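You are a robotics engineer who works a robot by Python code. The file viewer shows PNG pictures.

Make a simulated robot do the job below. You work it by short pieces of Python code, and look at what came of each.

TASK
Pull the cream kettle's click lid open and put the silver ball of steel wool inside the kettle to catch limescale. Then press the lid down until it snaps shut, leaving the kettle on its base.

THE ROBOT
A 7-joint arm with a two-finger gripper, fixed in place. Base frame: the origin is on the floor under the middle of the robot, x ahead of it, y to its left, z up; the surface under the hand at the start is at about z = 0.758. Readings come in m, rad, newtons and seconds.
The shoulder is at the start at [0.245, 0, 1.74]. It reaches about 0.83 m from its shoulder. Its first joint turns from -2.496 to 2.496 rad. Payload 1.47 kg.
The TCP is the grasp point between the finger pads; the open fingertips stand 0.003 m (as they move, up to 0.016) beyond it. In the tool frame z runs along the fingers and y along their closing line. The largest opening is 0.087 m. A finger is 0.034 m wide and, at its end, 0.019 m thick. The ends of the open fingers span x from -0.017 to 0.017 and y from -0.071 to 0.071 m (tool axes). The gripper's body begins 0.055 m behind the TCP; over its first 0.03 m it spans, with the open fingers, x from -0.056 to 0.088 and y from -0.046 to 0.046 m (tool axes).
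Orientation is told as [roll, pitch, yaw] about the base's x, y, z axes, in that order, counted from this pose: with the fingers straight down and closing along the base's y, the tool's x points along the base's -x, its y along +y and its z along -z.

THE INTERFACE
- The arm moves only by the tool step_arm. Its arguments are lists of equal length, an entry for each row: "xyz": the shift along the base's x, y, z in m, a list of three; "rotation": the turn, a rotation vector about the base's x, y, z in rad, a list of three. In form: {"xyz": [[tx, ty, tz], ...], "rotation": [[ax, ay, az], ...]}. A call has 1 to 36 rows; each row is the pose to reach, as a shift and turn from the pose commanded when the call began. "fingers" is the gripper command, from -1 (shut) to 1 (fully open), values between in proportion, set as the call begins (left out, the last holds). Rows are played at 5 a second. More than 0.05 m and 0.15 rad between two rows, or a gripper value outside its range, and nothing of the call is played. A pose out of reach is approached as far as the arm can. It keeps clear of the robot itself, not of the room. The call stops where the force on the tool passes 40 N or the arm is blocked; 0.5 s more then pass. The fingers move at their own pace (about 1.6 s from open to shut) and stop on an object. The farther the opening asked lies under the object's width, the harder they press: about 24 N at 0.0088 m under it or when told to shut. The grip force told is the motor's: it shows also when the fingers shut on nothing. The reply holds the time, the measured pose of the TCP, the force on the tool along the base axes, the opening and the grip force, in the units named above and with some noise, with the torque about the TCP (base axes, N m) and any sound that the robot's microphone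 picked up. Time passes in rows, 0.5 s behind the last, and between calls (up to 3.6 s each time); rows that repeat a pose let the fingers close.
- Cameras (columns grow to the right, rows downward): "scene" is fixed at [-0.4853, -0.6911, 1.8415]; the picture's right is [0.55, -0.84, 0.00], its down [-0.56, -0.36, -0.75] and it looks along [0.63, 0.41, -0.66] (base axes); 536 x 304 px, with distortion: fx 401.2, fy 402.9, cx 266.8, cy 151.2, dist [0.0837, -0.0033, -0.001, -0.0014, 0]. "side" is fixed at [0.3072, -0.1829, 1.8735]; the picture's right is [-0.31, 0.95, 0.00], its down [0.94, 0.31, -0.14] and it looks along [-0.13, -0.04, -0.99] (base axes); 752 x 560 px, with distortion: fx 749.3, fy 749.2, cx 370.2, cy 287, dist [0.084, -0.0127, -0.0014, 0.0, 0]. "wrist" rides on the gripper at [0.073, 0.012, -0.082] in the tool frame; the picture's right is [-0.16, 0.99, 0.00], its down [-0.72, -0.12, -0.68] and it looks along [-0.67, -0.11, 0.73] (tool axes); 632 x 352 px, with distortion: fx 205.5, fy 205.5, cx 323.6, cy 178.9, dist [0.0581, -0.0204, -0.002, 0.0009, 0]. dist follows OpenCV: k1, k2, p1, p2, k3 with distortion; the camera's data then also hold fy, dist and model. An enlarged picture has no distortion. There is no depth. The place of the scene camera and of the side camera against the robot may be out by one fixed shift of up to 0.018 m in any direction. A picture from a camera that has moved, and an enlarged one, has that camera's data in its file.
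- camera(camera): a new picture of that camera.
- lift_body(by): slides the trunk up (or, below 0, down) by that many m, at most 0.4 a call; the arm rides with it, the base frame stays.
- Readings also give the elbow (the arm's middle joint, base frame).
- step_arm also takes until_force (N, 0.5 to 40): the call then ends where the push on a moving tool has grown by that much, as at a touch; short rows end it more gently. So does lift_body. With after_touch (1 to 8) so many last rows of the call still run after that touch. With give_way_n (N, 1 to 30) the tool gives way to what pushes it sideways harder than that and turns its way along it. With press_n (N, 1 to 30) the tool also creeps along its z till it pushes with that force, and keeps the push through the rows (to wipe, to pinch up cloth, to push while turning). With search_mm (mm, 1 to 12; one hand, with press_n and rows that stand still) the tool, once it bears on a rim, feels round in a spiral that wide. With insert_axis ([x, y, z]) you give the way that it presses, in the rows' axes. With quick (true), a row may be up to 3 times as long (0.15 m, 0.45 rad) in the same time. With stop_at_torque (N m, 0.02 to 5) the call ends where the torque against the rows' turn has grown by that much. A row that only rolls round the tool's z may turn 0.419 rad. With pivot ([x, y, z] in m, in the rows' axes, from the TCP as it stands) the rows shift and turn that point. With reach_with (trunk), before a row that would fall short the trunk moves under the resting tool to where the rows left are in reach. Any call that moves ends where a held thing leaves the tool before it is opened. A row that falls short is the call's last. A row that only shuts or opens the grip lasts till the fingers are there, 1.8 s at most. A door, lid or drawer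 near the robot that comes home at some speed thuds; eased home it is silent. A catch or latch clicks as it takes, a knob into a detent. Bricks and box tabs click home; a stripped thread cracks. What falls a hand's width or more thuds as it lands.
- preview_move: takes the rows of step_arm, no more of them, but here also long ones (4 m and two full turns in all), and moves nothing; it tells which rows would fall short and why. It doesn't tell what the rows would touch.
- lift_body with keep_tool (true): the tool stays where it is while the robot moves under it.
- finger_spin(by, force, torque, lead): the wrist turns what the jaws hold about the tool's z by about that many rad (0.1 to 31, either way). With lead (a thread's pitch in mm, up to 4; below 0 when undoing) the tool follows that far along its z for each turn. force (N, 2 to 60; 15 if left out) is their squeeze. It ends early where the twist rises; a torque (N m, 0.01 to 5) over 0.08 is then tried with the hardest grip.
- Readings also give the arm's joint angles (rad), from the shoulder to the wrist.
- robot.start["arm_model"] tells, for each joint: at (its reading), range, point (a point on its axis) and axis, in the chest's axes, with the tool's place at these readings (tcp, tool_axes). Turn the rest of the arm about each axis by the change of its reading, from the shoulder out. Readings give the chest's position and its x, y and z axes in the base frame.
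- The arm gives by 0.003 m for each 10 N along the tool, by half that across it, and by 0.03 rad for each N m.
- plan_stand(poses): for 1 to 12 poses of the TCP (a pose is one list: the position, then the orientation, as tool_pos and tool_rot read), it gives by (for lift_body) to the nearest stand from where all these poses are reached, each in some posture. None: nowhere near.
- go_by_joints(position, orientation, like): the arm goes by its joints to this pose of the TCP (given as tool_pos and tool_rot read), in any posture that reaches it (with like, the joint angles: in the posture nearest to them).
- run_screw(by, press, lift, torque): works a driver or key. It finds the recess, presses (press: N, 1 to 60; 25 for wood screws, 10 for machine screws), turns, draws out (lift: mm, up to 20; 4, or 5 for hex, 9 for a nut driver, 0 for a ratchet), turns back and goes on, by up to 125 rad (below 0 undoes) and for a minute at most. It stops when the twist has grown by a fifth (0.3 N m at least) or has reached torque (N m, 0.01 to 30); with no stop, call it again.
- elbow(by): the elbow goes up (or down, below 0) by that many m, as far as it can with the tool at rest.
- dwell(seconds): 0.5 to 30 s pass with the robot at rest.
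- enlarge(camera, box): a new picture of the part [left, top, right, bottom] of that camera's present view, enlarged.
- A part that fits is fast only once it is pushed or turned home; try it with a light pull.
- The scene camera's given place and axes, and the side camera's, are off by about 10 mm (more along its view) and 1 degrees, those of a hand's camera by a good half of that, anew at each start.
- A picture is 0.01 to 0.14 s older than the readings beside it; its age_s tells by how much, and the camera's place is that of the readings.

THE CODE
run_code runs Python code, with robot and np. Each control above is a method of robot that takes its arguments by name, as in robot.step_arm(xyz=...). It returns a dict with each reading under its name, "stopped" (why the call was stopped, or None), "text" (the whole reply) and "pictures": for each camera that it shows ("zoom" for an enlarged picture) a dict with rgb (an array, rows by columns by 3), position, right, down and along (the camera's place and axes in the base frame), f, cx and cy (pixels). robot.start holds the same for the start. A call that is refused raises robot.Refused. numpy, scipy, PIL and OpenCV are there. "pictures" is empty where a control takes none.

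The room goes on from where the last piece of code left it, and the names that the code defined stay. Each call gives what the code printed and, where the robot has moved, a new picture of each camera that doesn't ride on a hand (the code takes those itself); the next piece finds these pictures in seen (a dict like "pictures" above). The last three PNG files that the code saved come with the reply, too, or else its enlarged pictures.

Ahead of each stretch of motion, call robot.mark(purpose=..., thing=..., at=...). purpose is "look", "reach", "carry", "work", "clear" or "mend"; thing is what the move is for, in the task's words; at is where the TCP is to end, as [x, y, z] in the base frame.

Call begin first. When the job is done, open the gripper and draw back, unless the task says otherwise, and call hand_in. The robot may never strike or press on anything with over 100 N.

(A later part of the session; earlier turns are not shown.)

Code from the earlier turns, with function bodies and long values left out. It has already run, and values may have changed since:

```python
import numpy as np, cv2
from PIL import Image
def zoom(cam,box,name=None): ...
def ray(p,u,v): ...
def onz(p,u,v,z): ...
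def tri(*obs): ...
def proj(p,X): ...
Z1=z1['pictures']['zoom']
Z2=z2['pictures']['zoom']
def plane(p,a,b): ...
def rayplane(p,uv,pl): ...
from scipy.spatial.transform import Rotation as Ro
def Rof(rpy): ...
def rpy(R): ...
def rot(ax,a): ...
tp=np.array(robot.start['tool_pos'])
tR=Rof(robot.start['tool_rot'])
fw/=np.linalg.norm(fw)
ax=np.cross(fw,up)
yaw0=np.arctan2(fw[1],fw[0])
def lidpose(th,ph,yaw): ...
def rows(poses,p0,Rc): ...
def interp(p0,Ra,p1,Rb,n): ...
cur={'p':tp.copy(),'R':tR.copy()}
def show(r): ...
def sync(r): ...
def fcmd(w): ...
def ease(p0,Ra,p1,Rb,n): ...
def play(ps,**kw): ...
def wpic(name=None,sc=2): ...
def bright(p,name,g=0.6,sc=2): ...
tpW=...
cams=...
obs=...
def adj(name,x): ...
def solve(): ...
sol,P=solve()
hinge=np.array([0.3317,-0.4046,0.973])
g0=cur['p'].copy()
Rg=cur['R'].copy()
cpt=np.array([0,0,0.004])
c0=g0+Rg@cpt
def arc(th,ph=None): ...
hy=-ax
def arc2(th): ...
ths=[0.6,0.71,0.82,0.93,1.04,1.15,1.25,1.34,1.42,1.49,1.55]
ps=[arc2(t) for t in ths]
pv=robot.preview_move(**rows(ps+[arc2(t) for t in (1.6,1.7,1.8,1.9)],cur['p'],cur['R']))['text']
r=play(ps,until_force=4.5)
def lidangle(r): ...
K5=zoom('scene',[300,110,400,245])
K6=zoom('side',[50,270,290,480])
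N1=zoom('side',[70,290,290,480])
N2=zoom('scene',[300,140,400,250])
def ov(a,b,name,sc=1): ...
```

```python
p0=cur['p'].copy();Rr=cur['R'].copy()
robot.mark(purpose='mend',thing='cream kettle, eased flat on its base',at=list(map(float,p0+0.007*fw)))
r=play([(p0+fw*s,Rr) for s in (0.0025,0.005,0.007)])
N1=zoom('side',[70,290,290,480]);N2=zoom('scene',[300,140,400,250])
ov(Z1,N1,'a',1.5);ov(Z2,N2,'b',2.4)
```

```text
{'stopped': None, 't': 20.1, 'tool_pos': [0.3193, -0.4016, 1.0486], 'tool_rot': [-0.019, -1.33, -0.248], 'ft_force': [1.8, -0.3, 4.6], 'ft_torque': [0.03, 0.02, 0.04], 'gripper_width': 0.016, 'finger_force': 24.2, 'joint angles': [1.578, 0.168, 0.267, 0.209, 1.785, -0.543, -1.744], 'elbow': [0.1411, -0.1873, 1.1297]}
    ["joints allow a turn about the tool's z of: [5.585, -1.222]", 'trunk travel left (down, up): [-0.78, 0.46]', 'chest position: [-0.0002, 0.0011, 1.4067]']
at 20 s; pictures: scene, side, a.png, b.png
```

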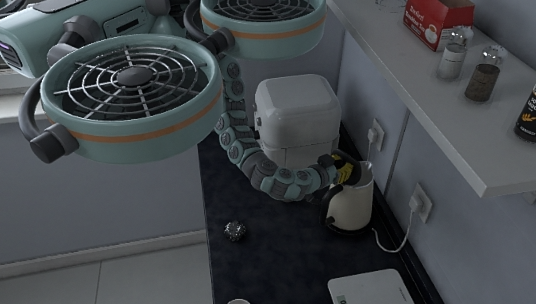

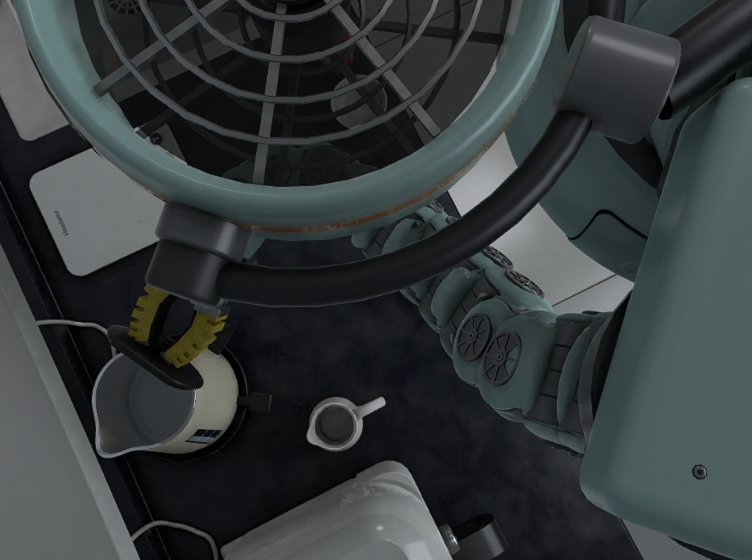

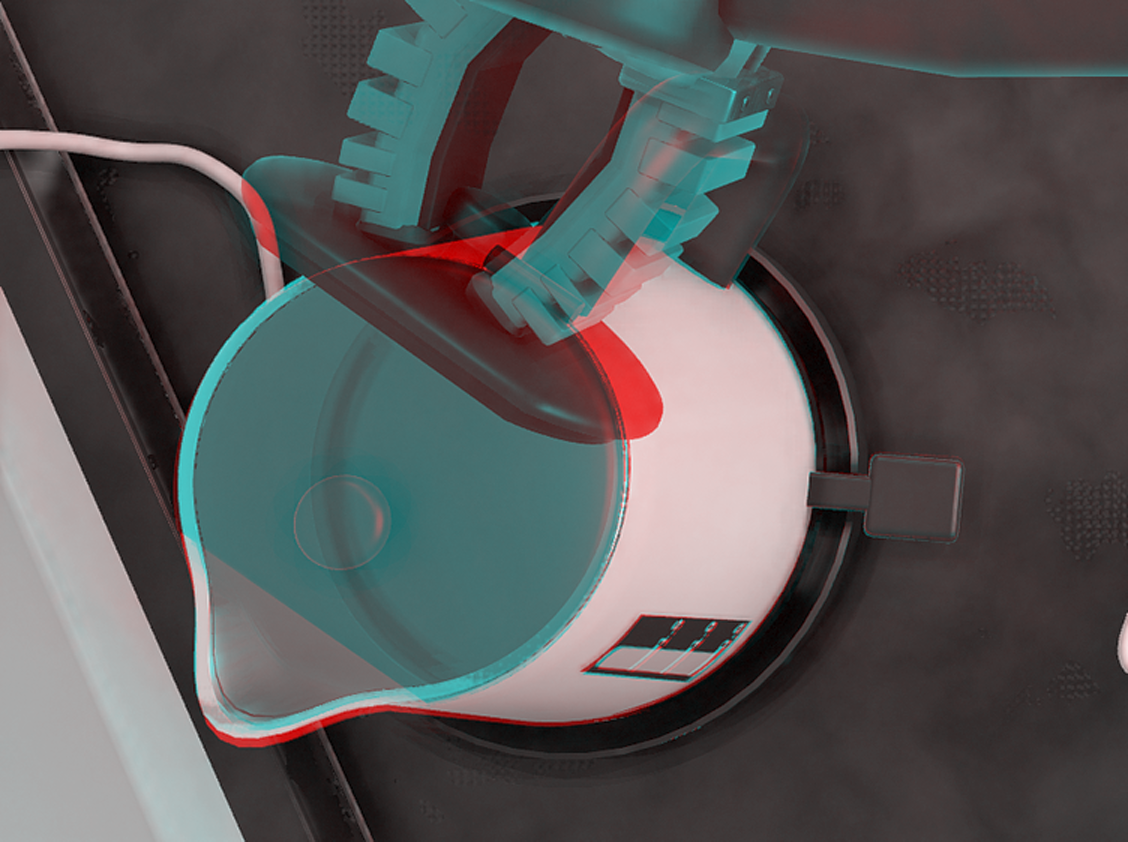

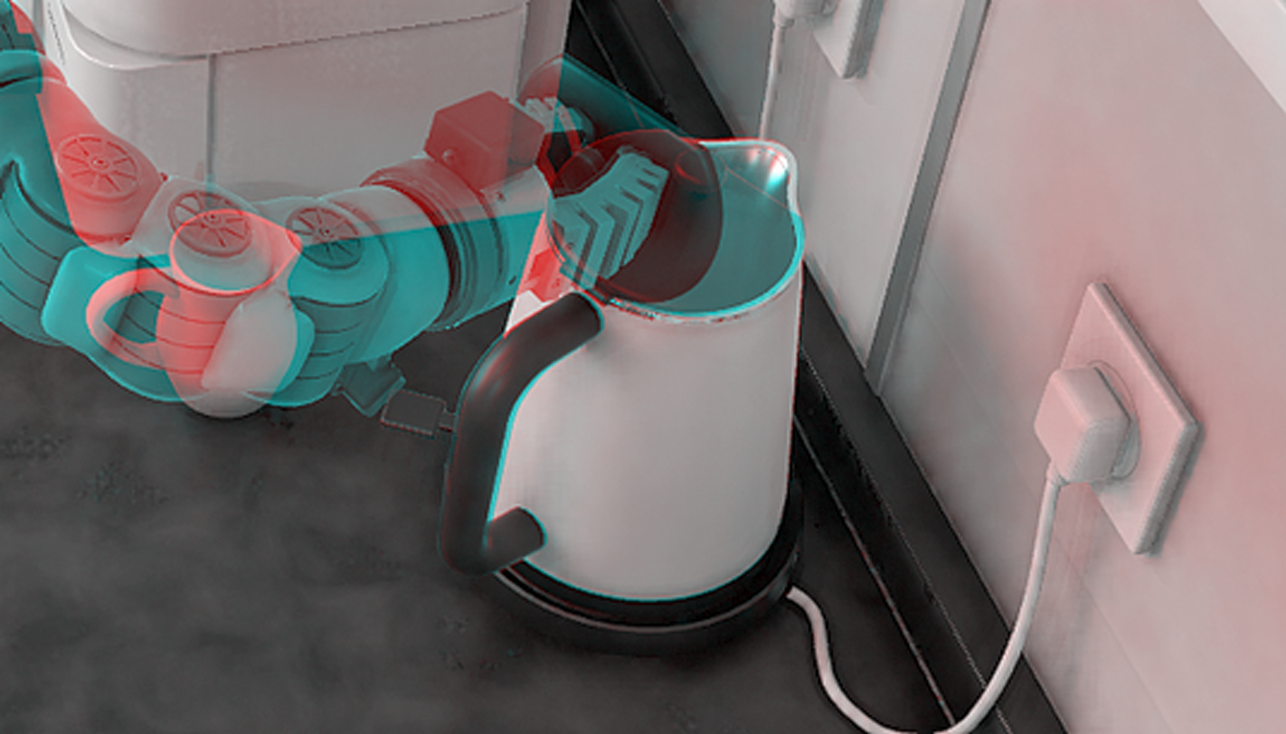

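```python
robot.mark(purpose='clear',thing="kettle's click lid",at=list(map(float,cur['p']-0.05*fw)))
r=play([(cur['p'],cur['R'])],fingers=fcmd(0.046))
N1=zoom('side',[70,290,290,480]);N2=zoom('scene',[300,140,400,250])
ov(Z1,N1,'a',1.5);bright(N2,'b')
W6=zoom('wrist',[200,20,450,230]);bright(W6,'c',g=0.5)
```

```text
{'stopped': None, 't': 21.8, 'tool_pos': [0.3202, -0.4008, 1.0503], 'tool_rot': [-0.019, -1.33, -0.248], 'ft_force': [-0.3, 0.1, 0.5], 'ft_torque': [0.0, 0.02, -0.03], 'gripper_width': 0.0475, 'finger_force': 4.0, 'joint angles': [1.58, 0.166, 0.267, 0.211, 1.787, -0.541, -1.738], 'elbow': [0.1429, -0.1895, 1.1314]}
    ['mean force: [0.24, -0.66, -0.64]', "joints allow a turn about the tool's z of: [5.585, -1.222]", 'trunk travel left (down, up): [-0.783, 0.457]', 'chest position: [-0.0005, 0.0013, 1.4067]']
at 22 s; pictures: scene, side, a.png, b.png, c.png
```

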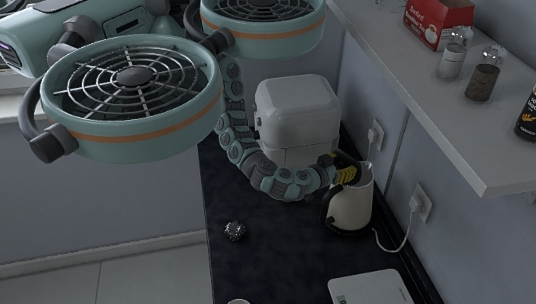

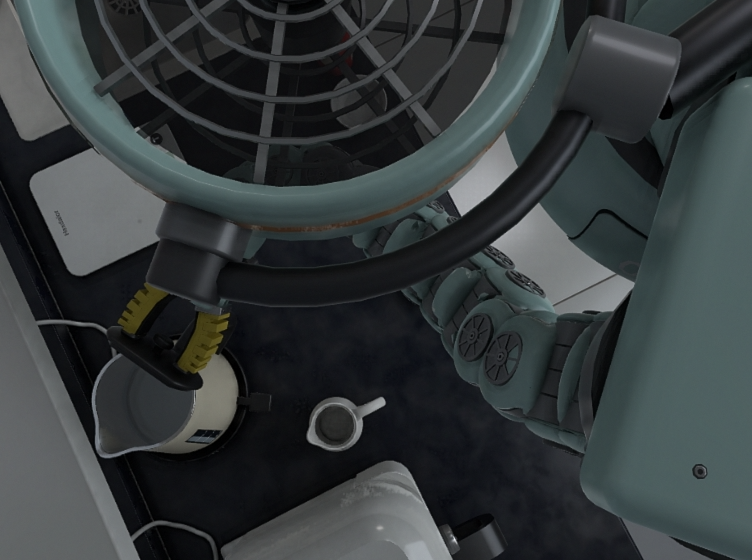

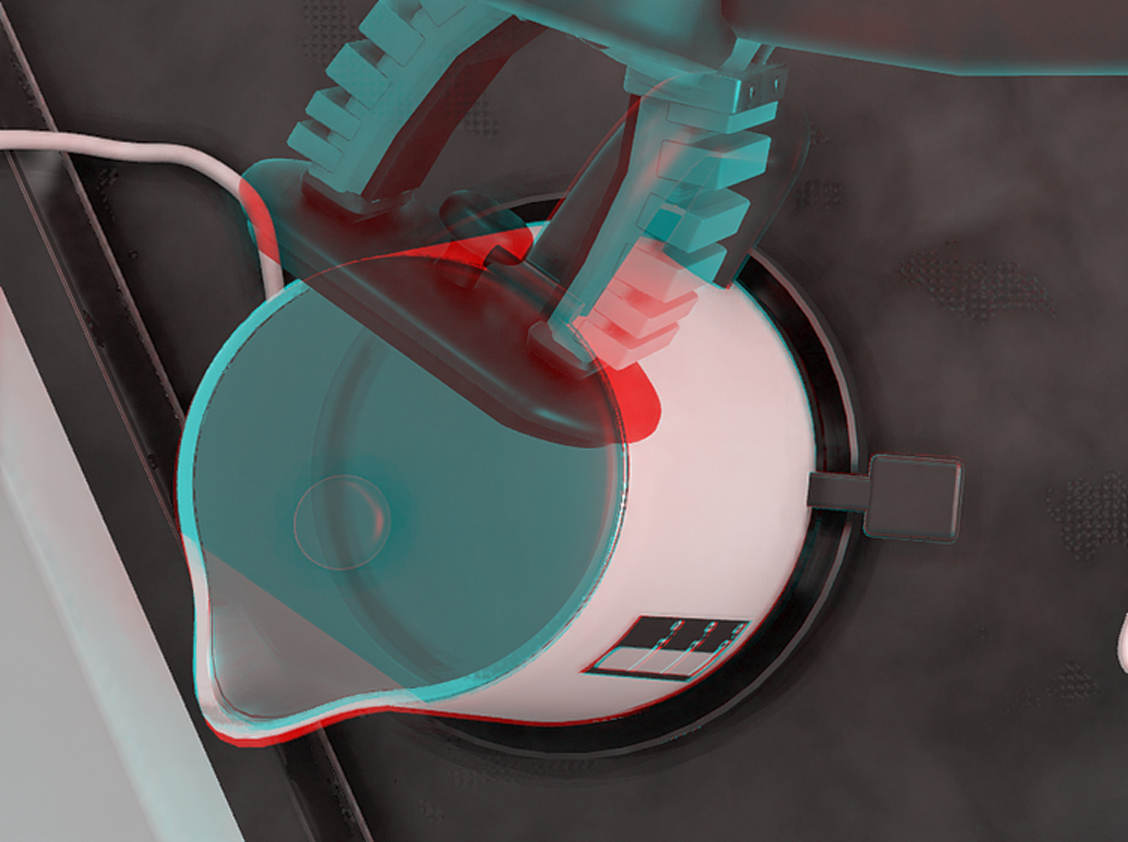

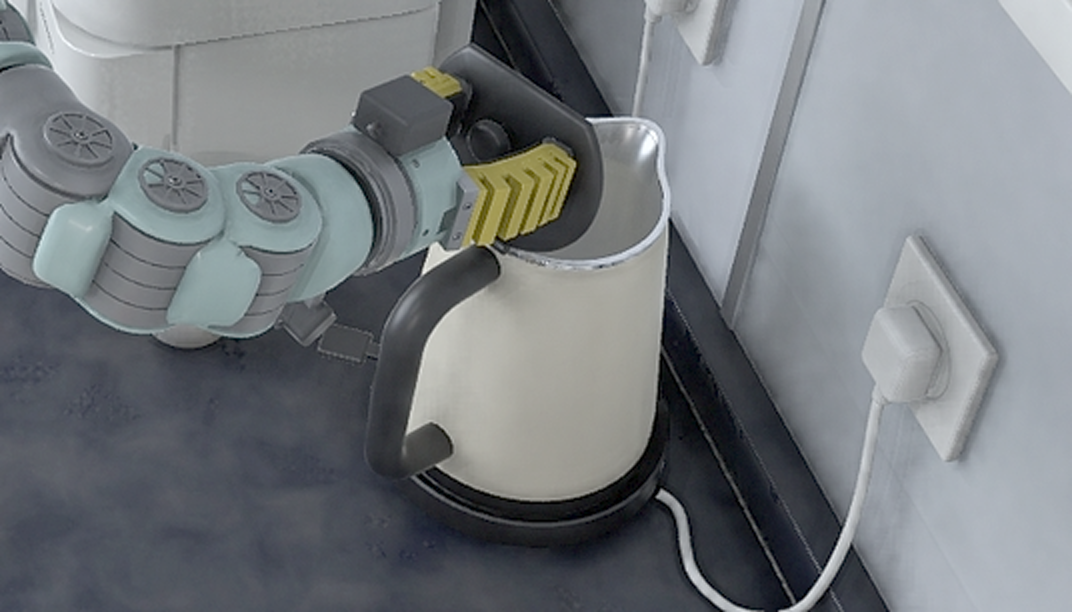

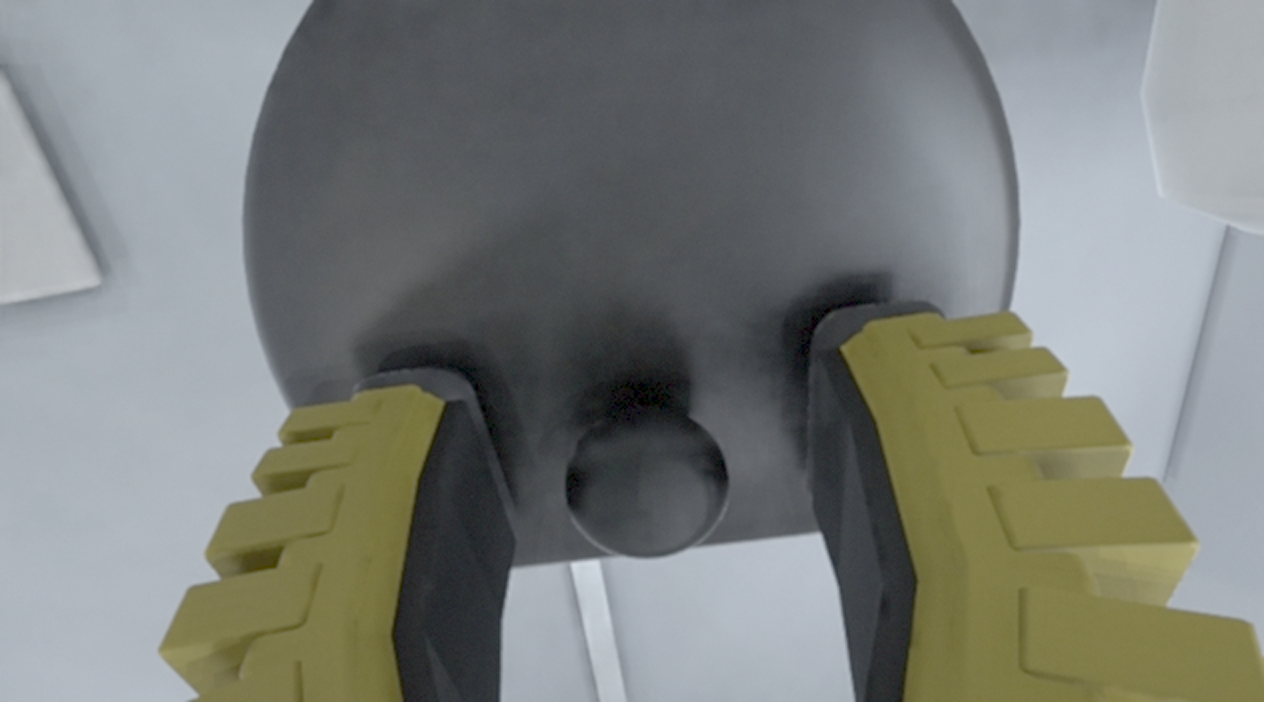

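```python
from scipy.interpolate import CubicSpline, PchipInterpolator
from scipy.spatial.transform import RotationSpline, Slerp
def spline(keys,dp=0.036,dr=0.125,nmin=4):
    # keys: list of (p,R) incl. start; smooth path, eased at both ends
    Pk=np.array([k[0] for k in keys]);Rs=Ro.from_matrix(np.array([k[1] for k in keys]))
    seg=[max(np.linalg.norm(Pk[i+1]-Pk[i])/dp,(Rs[i+1]*Rs[i].inv()).magnitude()/dr) for i in range(len(keys)-1)]
    s=np.r_[0,np.cumsum(seg)]
    fp=PchipInterpolator(s,Pk);fr=Slerp(s,Rs)
    n=max(nmin,int(np.ceil(s[-1]))+2)
    while True:
        v=np.ones(n);v[0]=v[-1]=0.4;v[1]=v[-2]=0.8;t=np.cumsum(v)/v.sum()*s[-1];t[-1]=s[-1]
        ps=[(fp(a),fr(a).as_matrix()) for a in t];al=[keys[0]]+ps
        if all(np.linalg.norm(al[i+1][0]-al[i][0])<0.047 and Ro.from_matrix(al[i+1][1]@al[i][1].T).magnitude()<0.145 for i in range(n)): return ps
        n+=1
wool=P['wool'].copy()
pS,RS=cur['p'].copy(),cur['R'].copy()
hinge2=hinge-0.002*fw
def toWool(yaw):
    return [(pS,RS),(pS-0.04*RS[:,2],RS),(np.array([0.22,-0.34,1.03]),Rof([0,-0.95,yaw0+0.2*(yaw-yaw0)])),(np.array([0.155,-0.22,0.93]),Rof([0,-0.35,yaw0+0.65*(yaw-yaw0)])),(np.array([wool[0],wool[1],0.85]),Rof([0,0,yaw]))]
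for yaw in (yaw0-np.pi/2,yaw0+np.pi/2):
    ps=spline(toWool(yaw));print(yaw,len(ps))
    Ry=Rof([0,0,yaw]);m=hinge2+0.079*fw
    more=[(np.array([wool[0],wool[1],z]),Ry) for z in (0.81,0.775,0.85)]+[(np.array(q),Ry) for q in ([0.17,-0.17,0.92],[0.24,-0.21,0.98],[0.33,-0.26,1.02],[0.41,-0.31,1.03],[0.43,-0.37,1.03],[m[0],m[1],1.03],[m[0],m[1],0.99])]
    print(robot.preview_move(**rows(ps+more,cur['p'],cur['R']))['text'])
```

```text
-1.837837364999253 20
every row is in reach
1.3037552885905401 20
every row is in reach
at 22 s; pictures: scene, side
```

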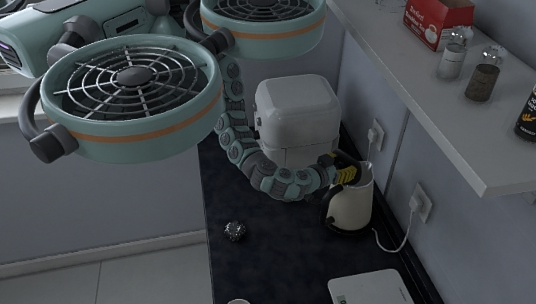

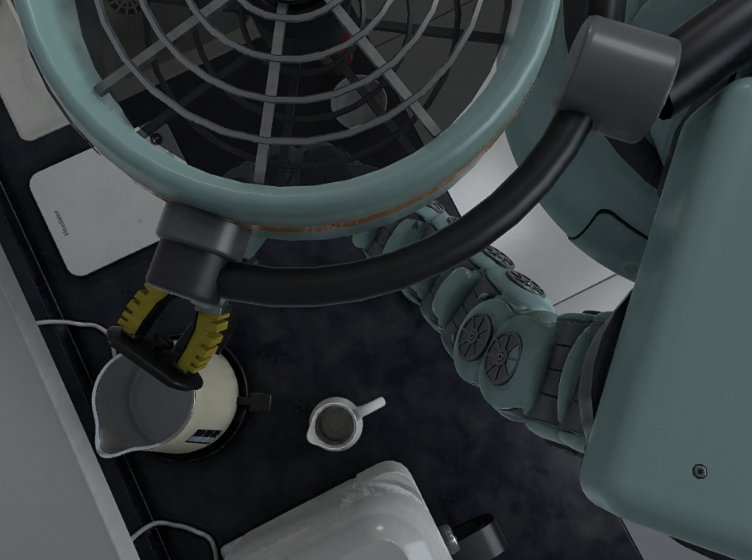

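```python
yawW=yaw0-np.pi/2;RW=Rof([0,0,yawW])
robot.mark(purpose='reach',thing='silver ball of steel wool',at=[float(wool[0]),float(wool[1]),0.78])
r=play(spline(toWool(yawW)),fingers=1)
W7=wpic();cams['W7']=(W7,'7');tpW['7']=(np.array(r['tool_pos']),Rof(r['tool_rot']))
W7z=zoom('wrist',[220,0,440,180]);cams['W7z']=(W7z,'7');bright(W7z,'a',g=0.8)
print(proj(adj('W7z',sol.x),wool)*2)
L1=zoom('side',[70,290,290,480]);bright(L1,'b',sc=1.5)
L2=zoom('scene',[315,135,395,200]);bright(L2,'c')
cams['L1']=(L1,'side');cams['L2']=(L2,'scene')
```

```text
{'stopped': None, 't': 26.2, 'tool_pos': [0.1256, -0.142, 0.8489], 'tool_rot': [-0.002, 0.0, -1.832], 'ft_force': [0.9, 0.0, 0.7], 'ft_torque': [-0.01, 0.02, 0.01], 'gripper_width': 0.0869, 'finger_force': 0.2, 'joint angles': [1.88, -0.12, 0.393, 0.476, 0.728, -0.485, 0.188], 'elbow': [0.1406, 0.0124, 1.1107]}
    ["joints allow a turn about the tool's z of: [3.665, -3.491]", 'trunk travel left (down, up): [-0.783, 0.457]', 'chest position: [-0.0007, 0.0003, 1.4066]']
[[616.1127 450.7638]]
at 26 s; pictures: scene, side, a.png, b.png, c.png
```

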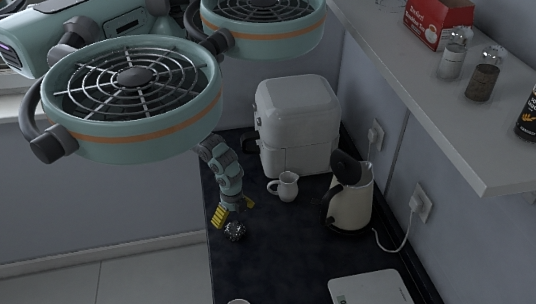

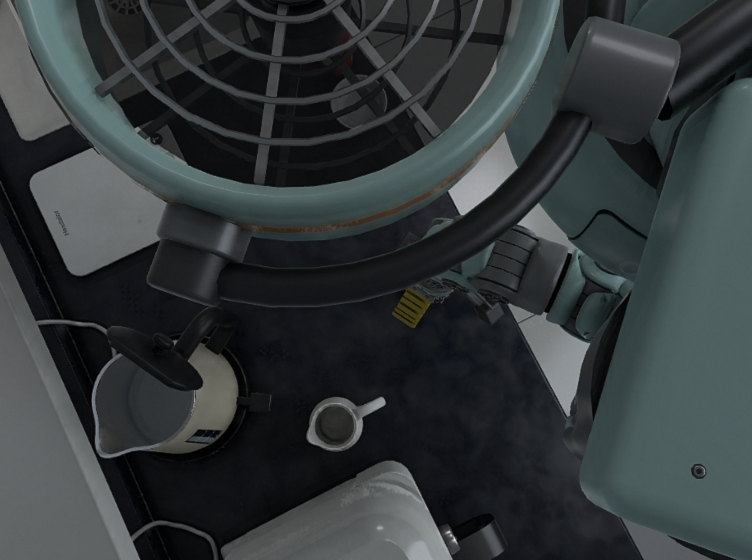

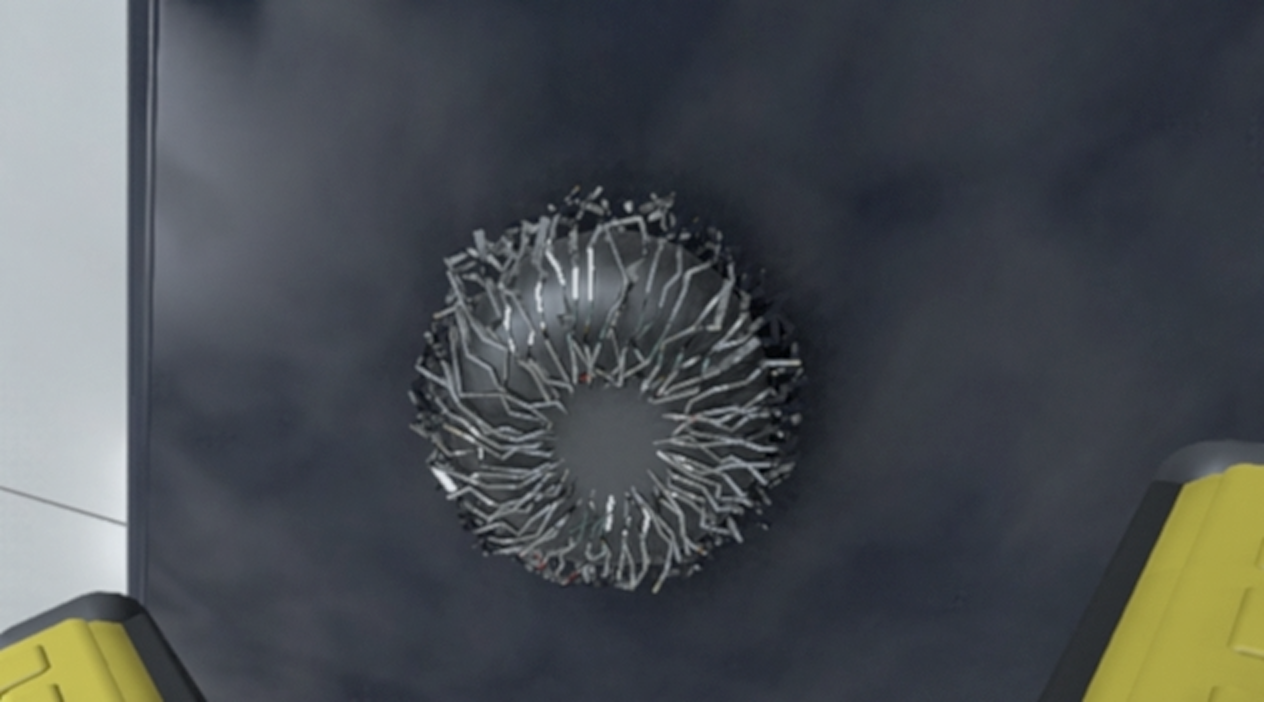

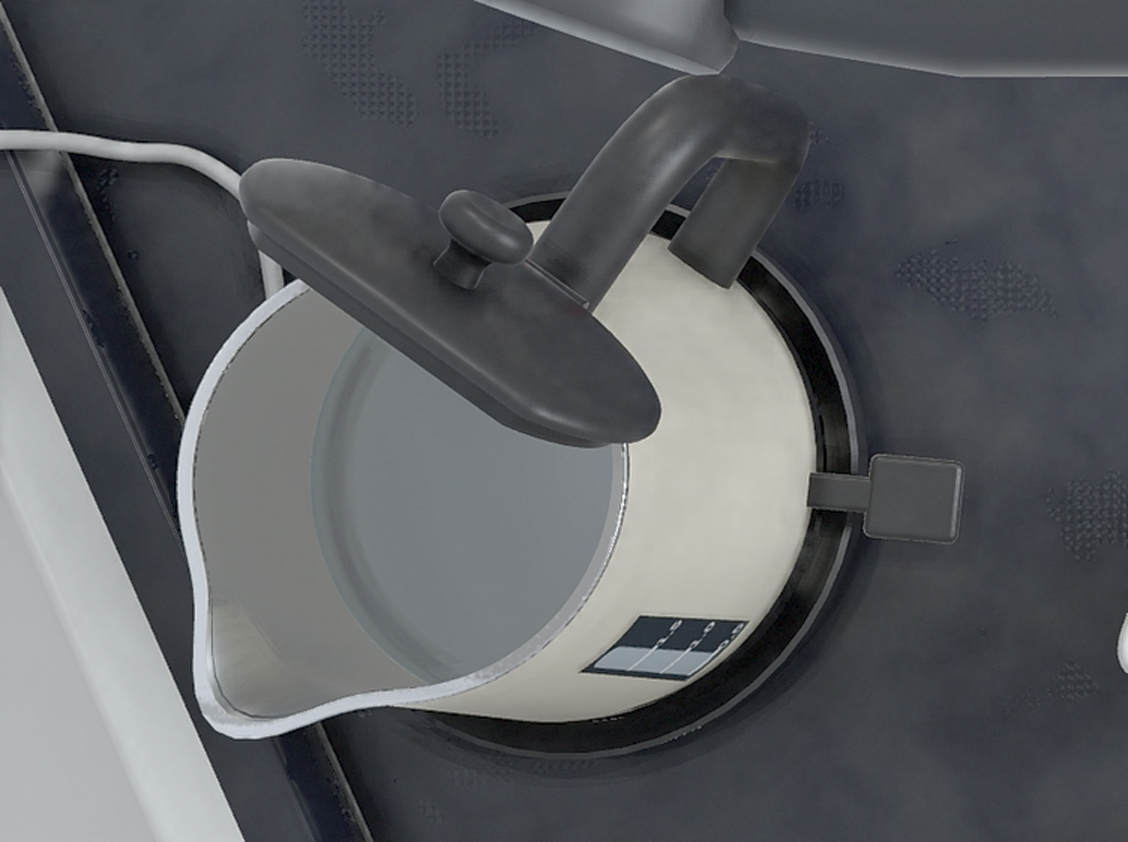

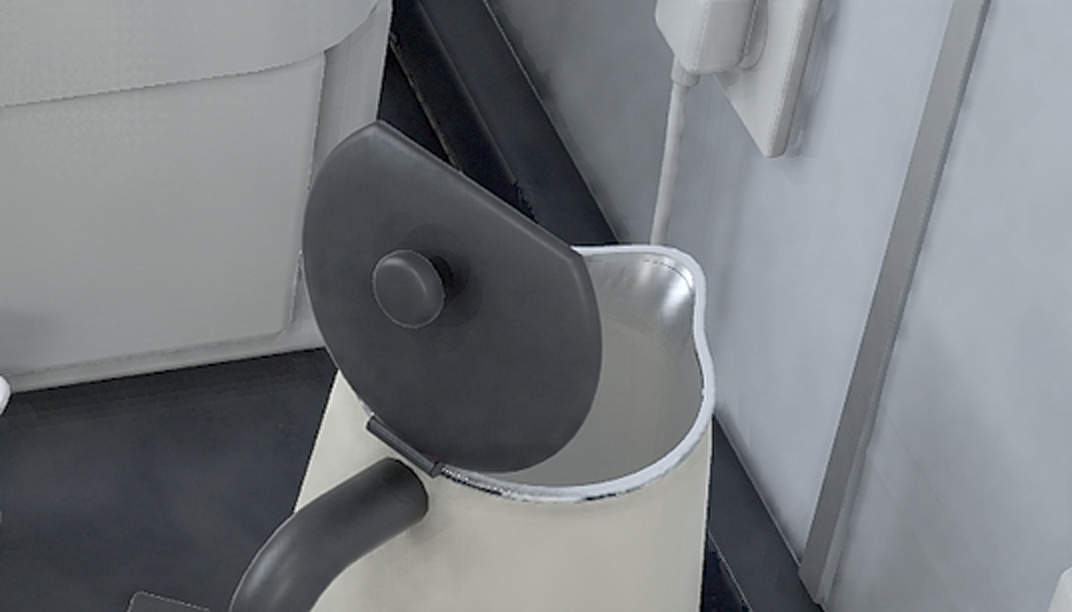

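```python
obs['wool']=[('D',264,141),('E',378,272),('W7z',305,220)]
obs['o_knob']=[('L1',490/1.5,220/1.5),('L2',405/2,290/2)]
obs['o_cA']=[('L1',250/1.5,218/1.5),('L2',580/2,252/2)]
obs['o_cB']=[('L1',520/1.5,414/1.5),('L2',380/2,120/2)]
obs['o_spout']=[('L1',222/1.5,728/1.5),('L2',693/2,258/2)]
obs['knobtop'].append(('W4',330,187))
sol,P=solve()
def loc(X,h=None):
    d=X-(hinge if h is None else h);return np.array([d@fw,d@hy,d[2]])
for n in ('hingeA','hingeB','knobtop','cornerA','cornerB','spout','o_knob','o_cA','o_cB','o_spout'):print(n,loc(P[n]))
a1=adj('L1',sol.x)
rim=[(196,470),(215,392),(260,332),(305,295),(612,480),(600,555),(555,630),(480,673)]
Q=np.array([loc(onz(a1,u/1.5,v/1.5,0.969)) for u,v in rim])
Am=np.c_[2*Q[:,:2],np.ones(len(Q))];c=np.linalg.lstsq(Am,(Q[:,:2]**2).sum(1),rcond=None)[0];print('mouth centre',c[:2],'r',np.sqrt(c[2]+c[:2]@c[:2]))
aw=adj('W7z',sol.x);dep=(P['wool']-[0,0,0.016]-aw['position'])@aw['along'];print('wool dia',195*dep/aw['f'],175*dep/aw['f'])
print('wool centre at z .775',onz(aw,304,198,0.775))
```

```text
cost 19.399967117251695 140
[[ 0.0006 -0.0039  0.0119]
 [ 0.0059  0.0087  0.0077]
 [-0.0027  0.0081 -0.0104]
 [-0.0018 -0.0005 -0.0016]
 [-0.0048 -0.0053  0.0025]
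 [-0.0071 -0.0052 -0.0131]
 [-0.0034  0.0055  0.0013]
 [ 0.0157  0.0258  0.0124]]
knobtop [ 0.4042 -0.4238  0.9972] [0.0013 0.0006 0.0024]
cornerA [ 0.4225 -0.471   0.9729] [0.0014 0.0009 0.0026]
cornerB [ 0.4437 -0.3925  0.973 ] [0.0014 0.0008 0.0027]
hingeA [ 0.328  -0.4175  0.9749] [0.0013 0.0009 0.0025]
hingeB [ 0.3361 -0.391   0.971 ] [0.0012 0.0009 0.0025]
spout [ 0.4702 -0.4423  0.9671] [0.0016 0.0009 0.0027]
switch [ 0.363  -0.3123  0.7975] [0.0014 0.0012 0.0038]
s_tf [ 0.4045 -0.5987  1.023 ] [0.0016 0.002  0.0025]
s_tn [ 0.3479 -0.6597  1.0227] [0.0019 0.0021 0.0026]
s_bn [ 0.347  -0.6578  0.9404] [0.0014 0.002  0.0026]
s_bf [ 0.4045 -0.5997  0.9406] [0.0024 0.0051 0.0046]
wool [ 0.1258 -0.141   0.7888] [0.001  0.0015 0.0035]
o_knob [ 0.3183 -0.3994  1.0504] [0.0015 0.0011 0.0028]
o_cA [ 0.3348 -0.4457  1.0772] [0.0016 0.0011 0.0028]
o_cB [ 0.3582 -0.3695  1.0757] [0.0016 0.0011 0.0029]
o_spout [ 0.4677 -0.4438  0.9677] [0.0018 0.0011 0.0032]
hingeA [-0.0002 -0.0135  0.0019]
hingeB [ 0.0006  0.0143 -0.002 ]
knobtop [0.075  0.0006 0.0242]
cornerA [ 0.1051 -0.0401 -0.0001]
cornerB [ 0.1048  0.0413 -0.    ]
spout [ 0.1435  0.0002 -0.0059]
o_knob [-0.0143  0.0015  0.0774]
o_cA [ 0.0138 -0.0389  0.1042]
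o_cB [0.0163 0.0408 0.1027]
o_spout [ 0.1416 -0.0019 -0.0053]
mouth centre [0.0617 0.0009] r 0.05605052436594381
wool dia 0.07497423525927198 0.06728457010447485
wool centre at z .775 [ 0.1263 -0.1388  0.775 ]
at 26 s; pictures: none, as the robot has not moved
```

```python
gw=np.array([0.126,-0.140,0.776])
r=play(spline([(cur['p'],cur['R']),(gw,RW)],dp=0.02))
if not r['stopped']:
    r=play([(cur['p'],cur['R'])],fingers=fcmd(0.045))
W8=wpic('a')
K8=zoom('scene',[200,185,270,255]);bright(K8,'b')
```

```text
{'stopped': None, 't': 27.8, 'tool_pos': [0.1268, -0.1387, 0.7757], 'tool_rot': [-0.002, 0.0, -1.83], 'ft_force': [-0.3, 0.0, 0.1], 'ft_torque': [-0.03, -0.01, -0.04], 'gripper_width': 0.0869, 'finger_force': 0.1, 'joint angles': [1.616, -0.089, 0.279, 0.339, 0.6, -0.374, 0.089], 'elbow': [0.149, -0.0075, 1.078]}
    ["joints allow a turn about the tool's z of: [3.491, -2.269]", 'trunk travel left (down, up): [-0.783, 0.457]', 'chest position: [-0.0007, 0.0003, 1.4066]']
{'stopped': None, 't': 29.1, 'tool_pos': [0.1267, -0.1388, 0.7758], 'tool_rot': [-0.002, 0.0, -1.832], 'ft_force': [-0.7, -0.6, 0.1], 'ft_torque': [0.02, -0.01, 0.0], 'gripper_width': 0.0599, 'finger_force': 23.6, 'joint angles': [1.616, -0.089, 0.279, 0.339, 0.6, -0.374, 0.091], 'elbow': [0.149, -0.0075, 1.078]}
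    ['mean force: [0.1, 0.13, -0.05]', "joints allow a turn about the tool's z of: [3.491, -2.269]", 'trunk travel left (down, up): [-0.783, 0.457]', 'chest position: [-0.0007, 0.0003, 1.4065]']
at 29 s; pictures: scene, side, a.png, b.png
```

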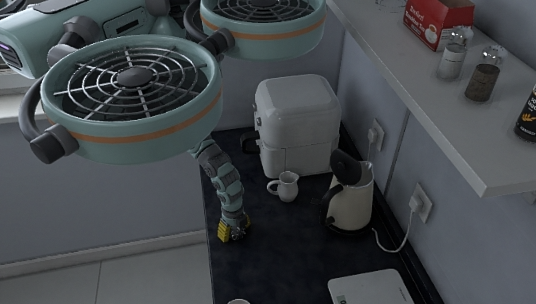

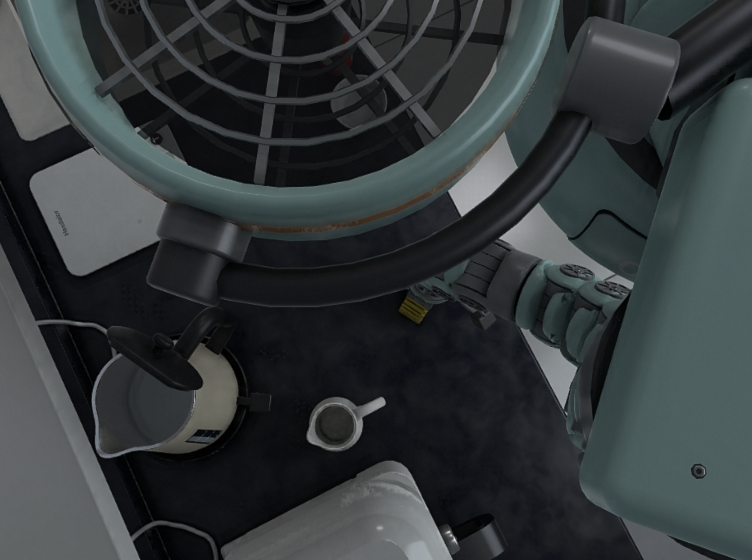

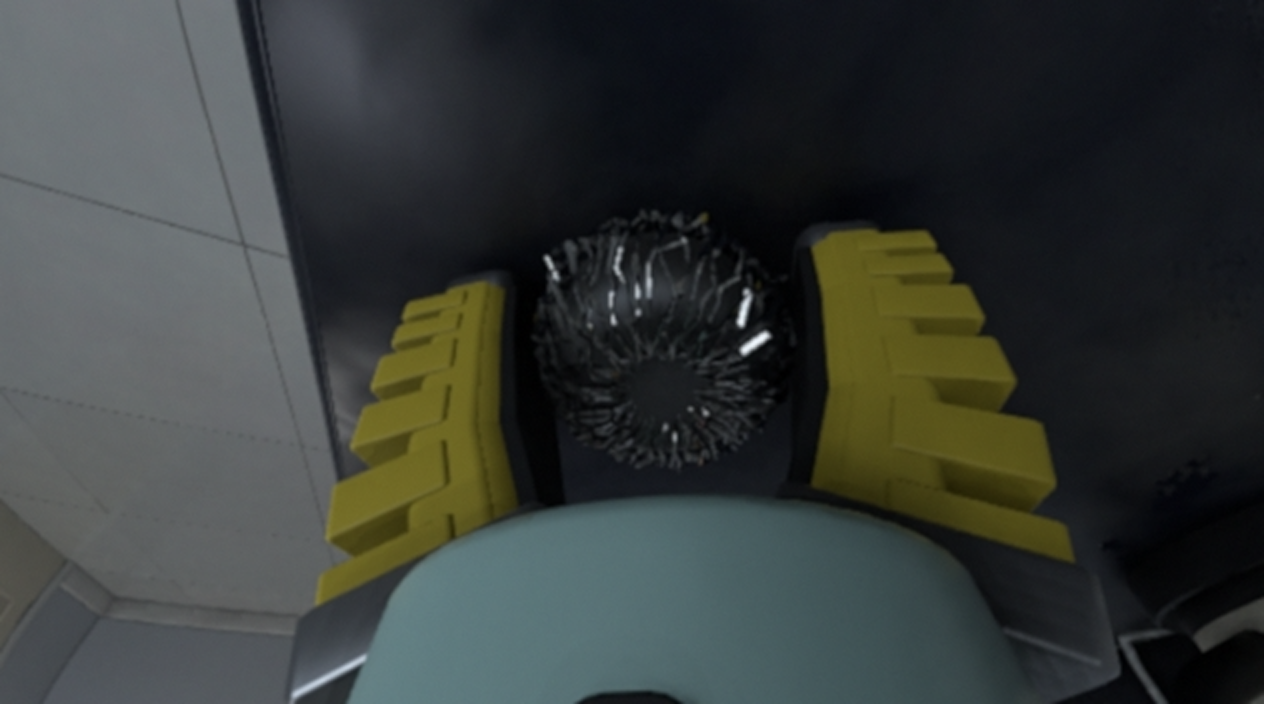

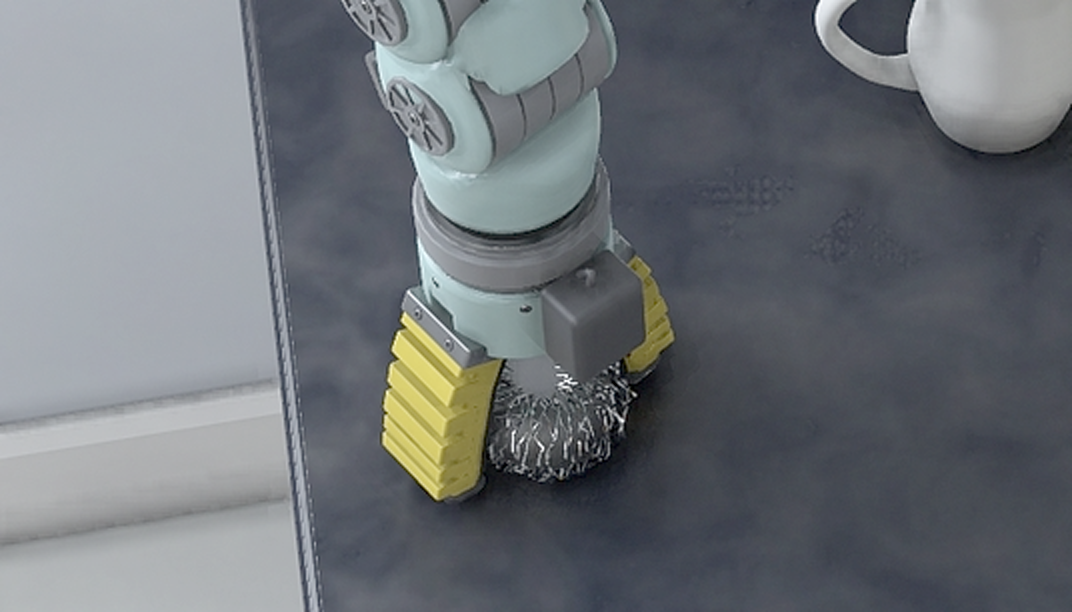

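```python
def L(f,y,z): 
    q=hinge+f*fw+y*hy;return np.array([q[0],q[1],z])
keys=[(cur['p'],cur['R'])]+[(np.array(q),RW) for q in ([0.132,-0.143,0.83],[0.21,-0.185,0.95],[0.34,-0.25,1.015],L(0.078,0.115,1.025),L(0.086,0.045,1.022),L(0.083,0.001,1.012))]
ps=spline(keys,dp=0.034)
pv=robot.preview_move(**rows(ps+[(L(0.08,0.001,0.986),RW)],cur['p'],cur['R']))['text'];print(len(ps),pv)
if pv.startswith('every'):
    robot.mark(purpose='carry',thing='silver ball of steel wool into the kettle',at=list(map(float,L(0.08,0.001,0.986))))
    r=play(ps)
    W9=wpic('a');bright(W9,'a',g=0.7)
    K9=zoom('scene',[315,120,400,200]);bright(K9,'b')
```

```text
20 every row is in reach
{'stopped': None, 't': 33.8, 'tool_pos': [0.4144, -0.4233, 1.0134], 'tool_rot': [-0.004, 0.002, -1.839], 'ft_force': [0.2, 0.8, -0.1], 'ft_torque': [-0.01, 0.02, -0.02], 'gripper_width': 0.0509, 'finger_force': 11.3, 'joint angles': [0.606, 0.367, 0.389, 0.099, 0.321, -0.541, 0.529], 'elbow': [0.374, -0.2681, 1.2543]}
    ["joints allow a turn about the tool's z of: [2.443, -3.491]", 'trunk travel left (down, up): [-0.783, 0.457]', 'chest position: [-0.0007, 0.0003, 1.4065]']
at 34 s; pictures: scene, side, a.png, b.png
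```

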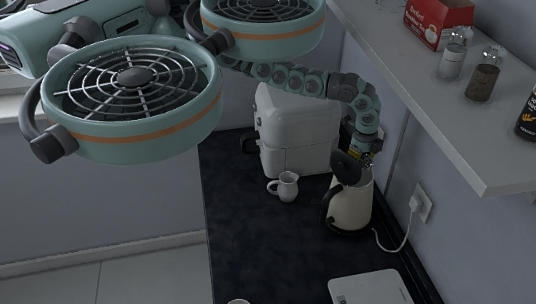

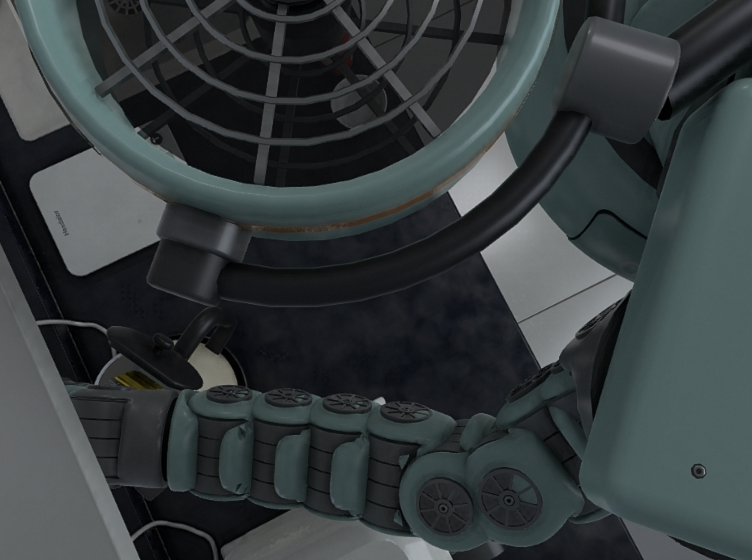

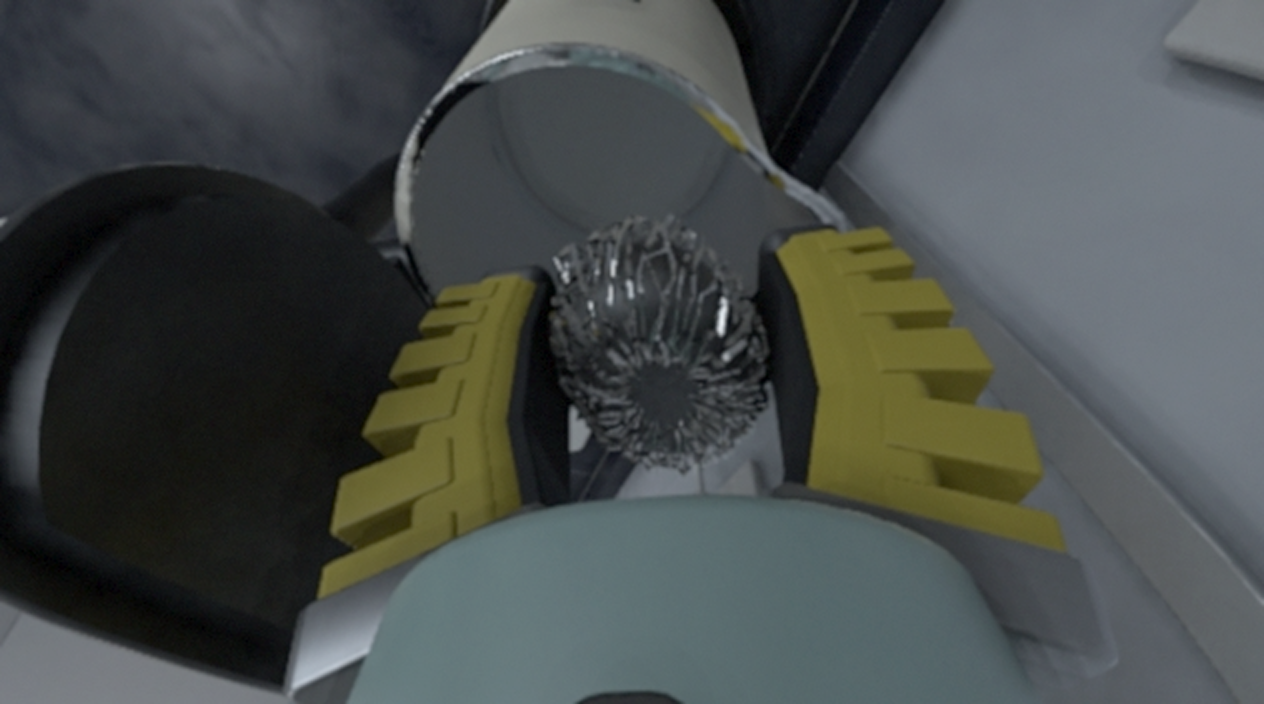

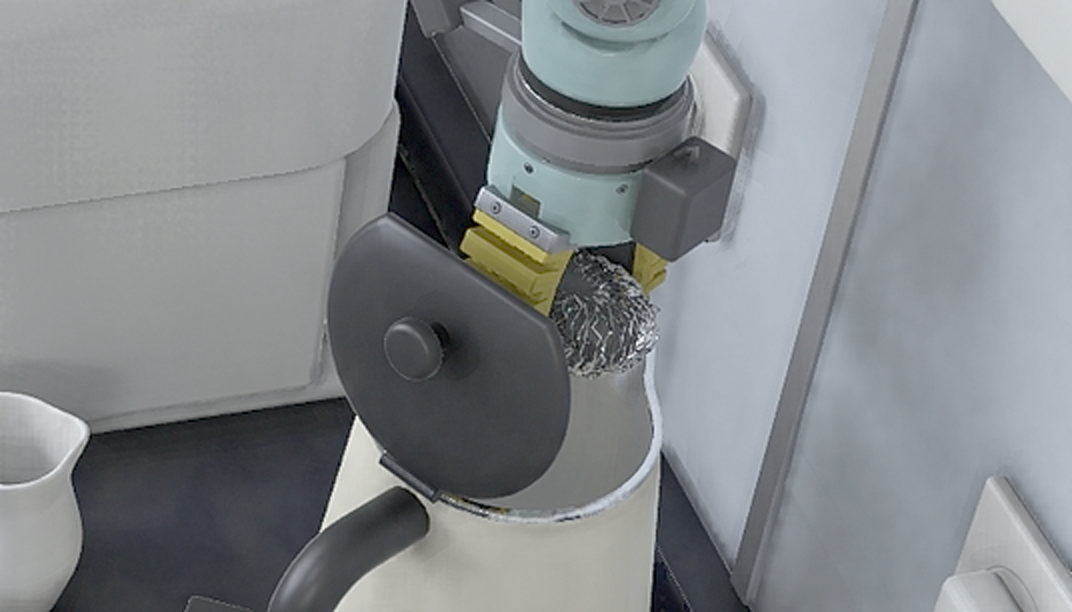

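```python
p9,R9=np.array(r['tool_pos']),Rof(r['tool_rot'])
cams['W9']=(W9,'9');tpW['9']=(p9,R9);a9=adj('W9',sol.x)
def fing(a,pp,RR,uvs):
    for u,v in uvs:
        X=rayplane(a,(u/2,v/2),(pp+RR[:,0]*0.017,RR[:,0]));print((u,v),RR.T@(X-pp))
fing(a9,p9,R9,[(440,290),(420,320),(392,372),(365,430),(335,490),(322,570),(885,230),(912,262),(945,285),(985,350),(1035,430),(1060,520)])
print('open');fing(adj('W0',sol.x),tp,tR,[(290,362),(288,420),(294,470),(292,535),(1098,260),(1100,330),(1096,400),(1102,480)])
rim9=[(412,200),(425,145),(470,92),(540,68),(600,70),(660,90),(720,135),(780,190),(825,220)]
print(np.array([loc(onz(a9,u/2,v/2,0.968)) for u,v in rim9]))
print('tcp',loc(p9))
```

```text
(440, 290) [ 0.017  -0.0536  0.0117]
(420, 320) [ 0.017  -0.0538 -0.0005]
(392, 372) [ 0.017  -0.0525 -0.0177]
(365, 430) [ 0.017  -0.0505 -0.0322]
(335, 490) [ 0.017  -0.0493 -0.0437]
(322, 570) [ 0.017  -0.044  -0.0555]
(885, 230) [0.017  0.0535 0.0113]
(912, 262) [ 0.017   0.0531 -0.0026]
(945, 285) [ 0.017   0.0548 -0.0114]
(985, 350) [ 0.017   0.0519 -0.0289]
(1035, 430) [ 0.017   0.0494 -0.0439]
(1060, 520) [ 0.017   0.0446 -0.0555]
open
(290, 362) [ 0.017  -0.0765 -0.0122]
(288, 420) [ 0.017  -0.0656 -0.029 ]
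(294, 470) [ 0.017  -0.0571 -0.0401]
(292, 535) [ 0.017  -0.0501 -0.051 ]
(1098, 260) [ 0.017   0.0801 -0.011 ]
(1100, 330) [ 0.017   0.0683 -0.0282]
(1096, 400) [ 0.017   0.0588 -0.0408]
(1102, 480) [ 0.017   0.0516 -0.0518]
[[ 0.0155  0.032  -0.005 ]
 [ 0.027   0.0453 -0.005 ]
 [ 0.0443  0.0551 -0.005 ]
 [ 0.0633  0.0573 -0.005 ]
 [ 0.0775  0.0549 -0.005 ]
 [ 0.0915  0.0488 -0.005 ]
 [ 0.1061  0.0364 -0.005 ]
 [ 0.1231  0.0191 -0.005 ]
 [ 0.1374  0.0076 -0.005 ]]
tcp [0.0847 0.0038 0.0404]
at 34 s; pictures: none, as the robot has not moved
```

```python
p0=cur['p'].copy();p1=L(0.078,0.0,0.984)
r=play([(p0+(p1-p0)*t,RW) for t in (0.15,0.32,0.5,0.68,0.85,1.0)],until_force=3)
print(loc(np.array(r['tool_pos'])))
W10=wpic();bright(W10,'a',g=0.7)
if not r['stopped']:
    robot.mark(purpose='clear',thing='silver ball of steel wool',at=list(map(float,L(0.085,0.0,1.03))))
    r=play([(cur['p'],cur['R'])],fingers=fcmd(0.072))
    W11=wpic();bright(W11,'b',g=0.7)
K9=zoom('scene',[315,120,400,200]);bright(K9,'c')
```

```text
{'stopped': None, 't': 35.4, 'tool_pos': [0.407, -0.4235, 0.9841], 'tool_rot': [0.0, -0.002, -1.832], 'ft_force': [-1.3, 0.1, -0.2], 'ft_torque': [0.0, -0.02, -0.02], 'gripper_width': 0.0509, 'finger_force': 11.2, 'joint angles': [0.675, 0.374, 0.342, 0.066, 0.278, -0.492, 0.499], 'elbow': [0.3701, -0.2725, 1.2439]}
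    ["joints allow a turn about the tool's z of: [2.443, -3.491]", 'trunk travel left (down, up): [-0.783, 0.457]', 'chest position: [-0.0007, 0.0003, 1.4065]']
[0.0776 0.0016 0.0111]
{'stopped': None, 't': 36.1, 'tool_pos': [0.407, -0.4236, 0.9842], 'tool_rot': [0.0, -0.002, -1.832], 'ft_force': [-0.5, -0.5, -0.4], 'ft_torque': [0.0, -0.02, 0.0], 'gripper_width': 0.0728, 'finger_force': 2.8, 'joint angles': [0.675, 0.374, 0.342, 0.066, 0.278, -0.492, 0.499], 'elbow': [0.3723, -0.2759, 1.2393]}
    ['mean force: [-0.2, -0.06, -0.12]', "joints allow a turn about the tool's z of: [2.443, -3.491]", 'trunk travel left (down, up): [-0.783, 0.457]', 'chest position: [-0.0007, 0.0003, 1.4065]', 'heard: thud']
at 37 s; pictures: scene, side, a.png, b.png, c.png
```

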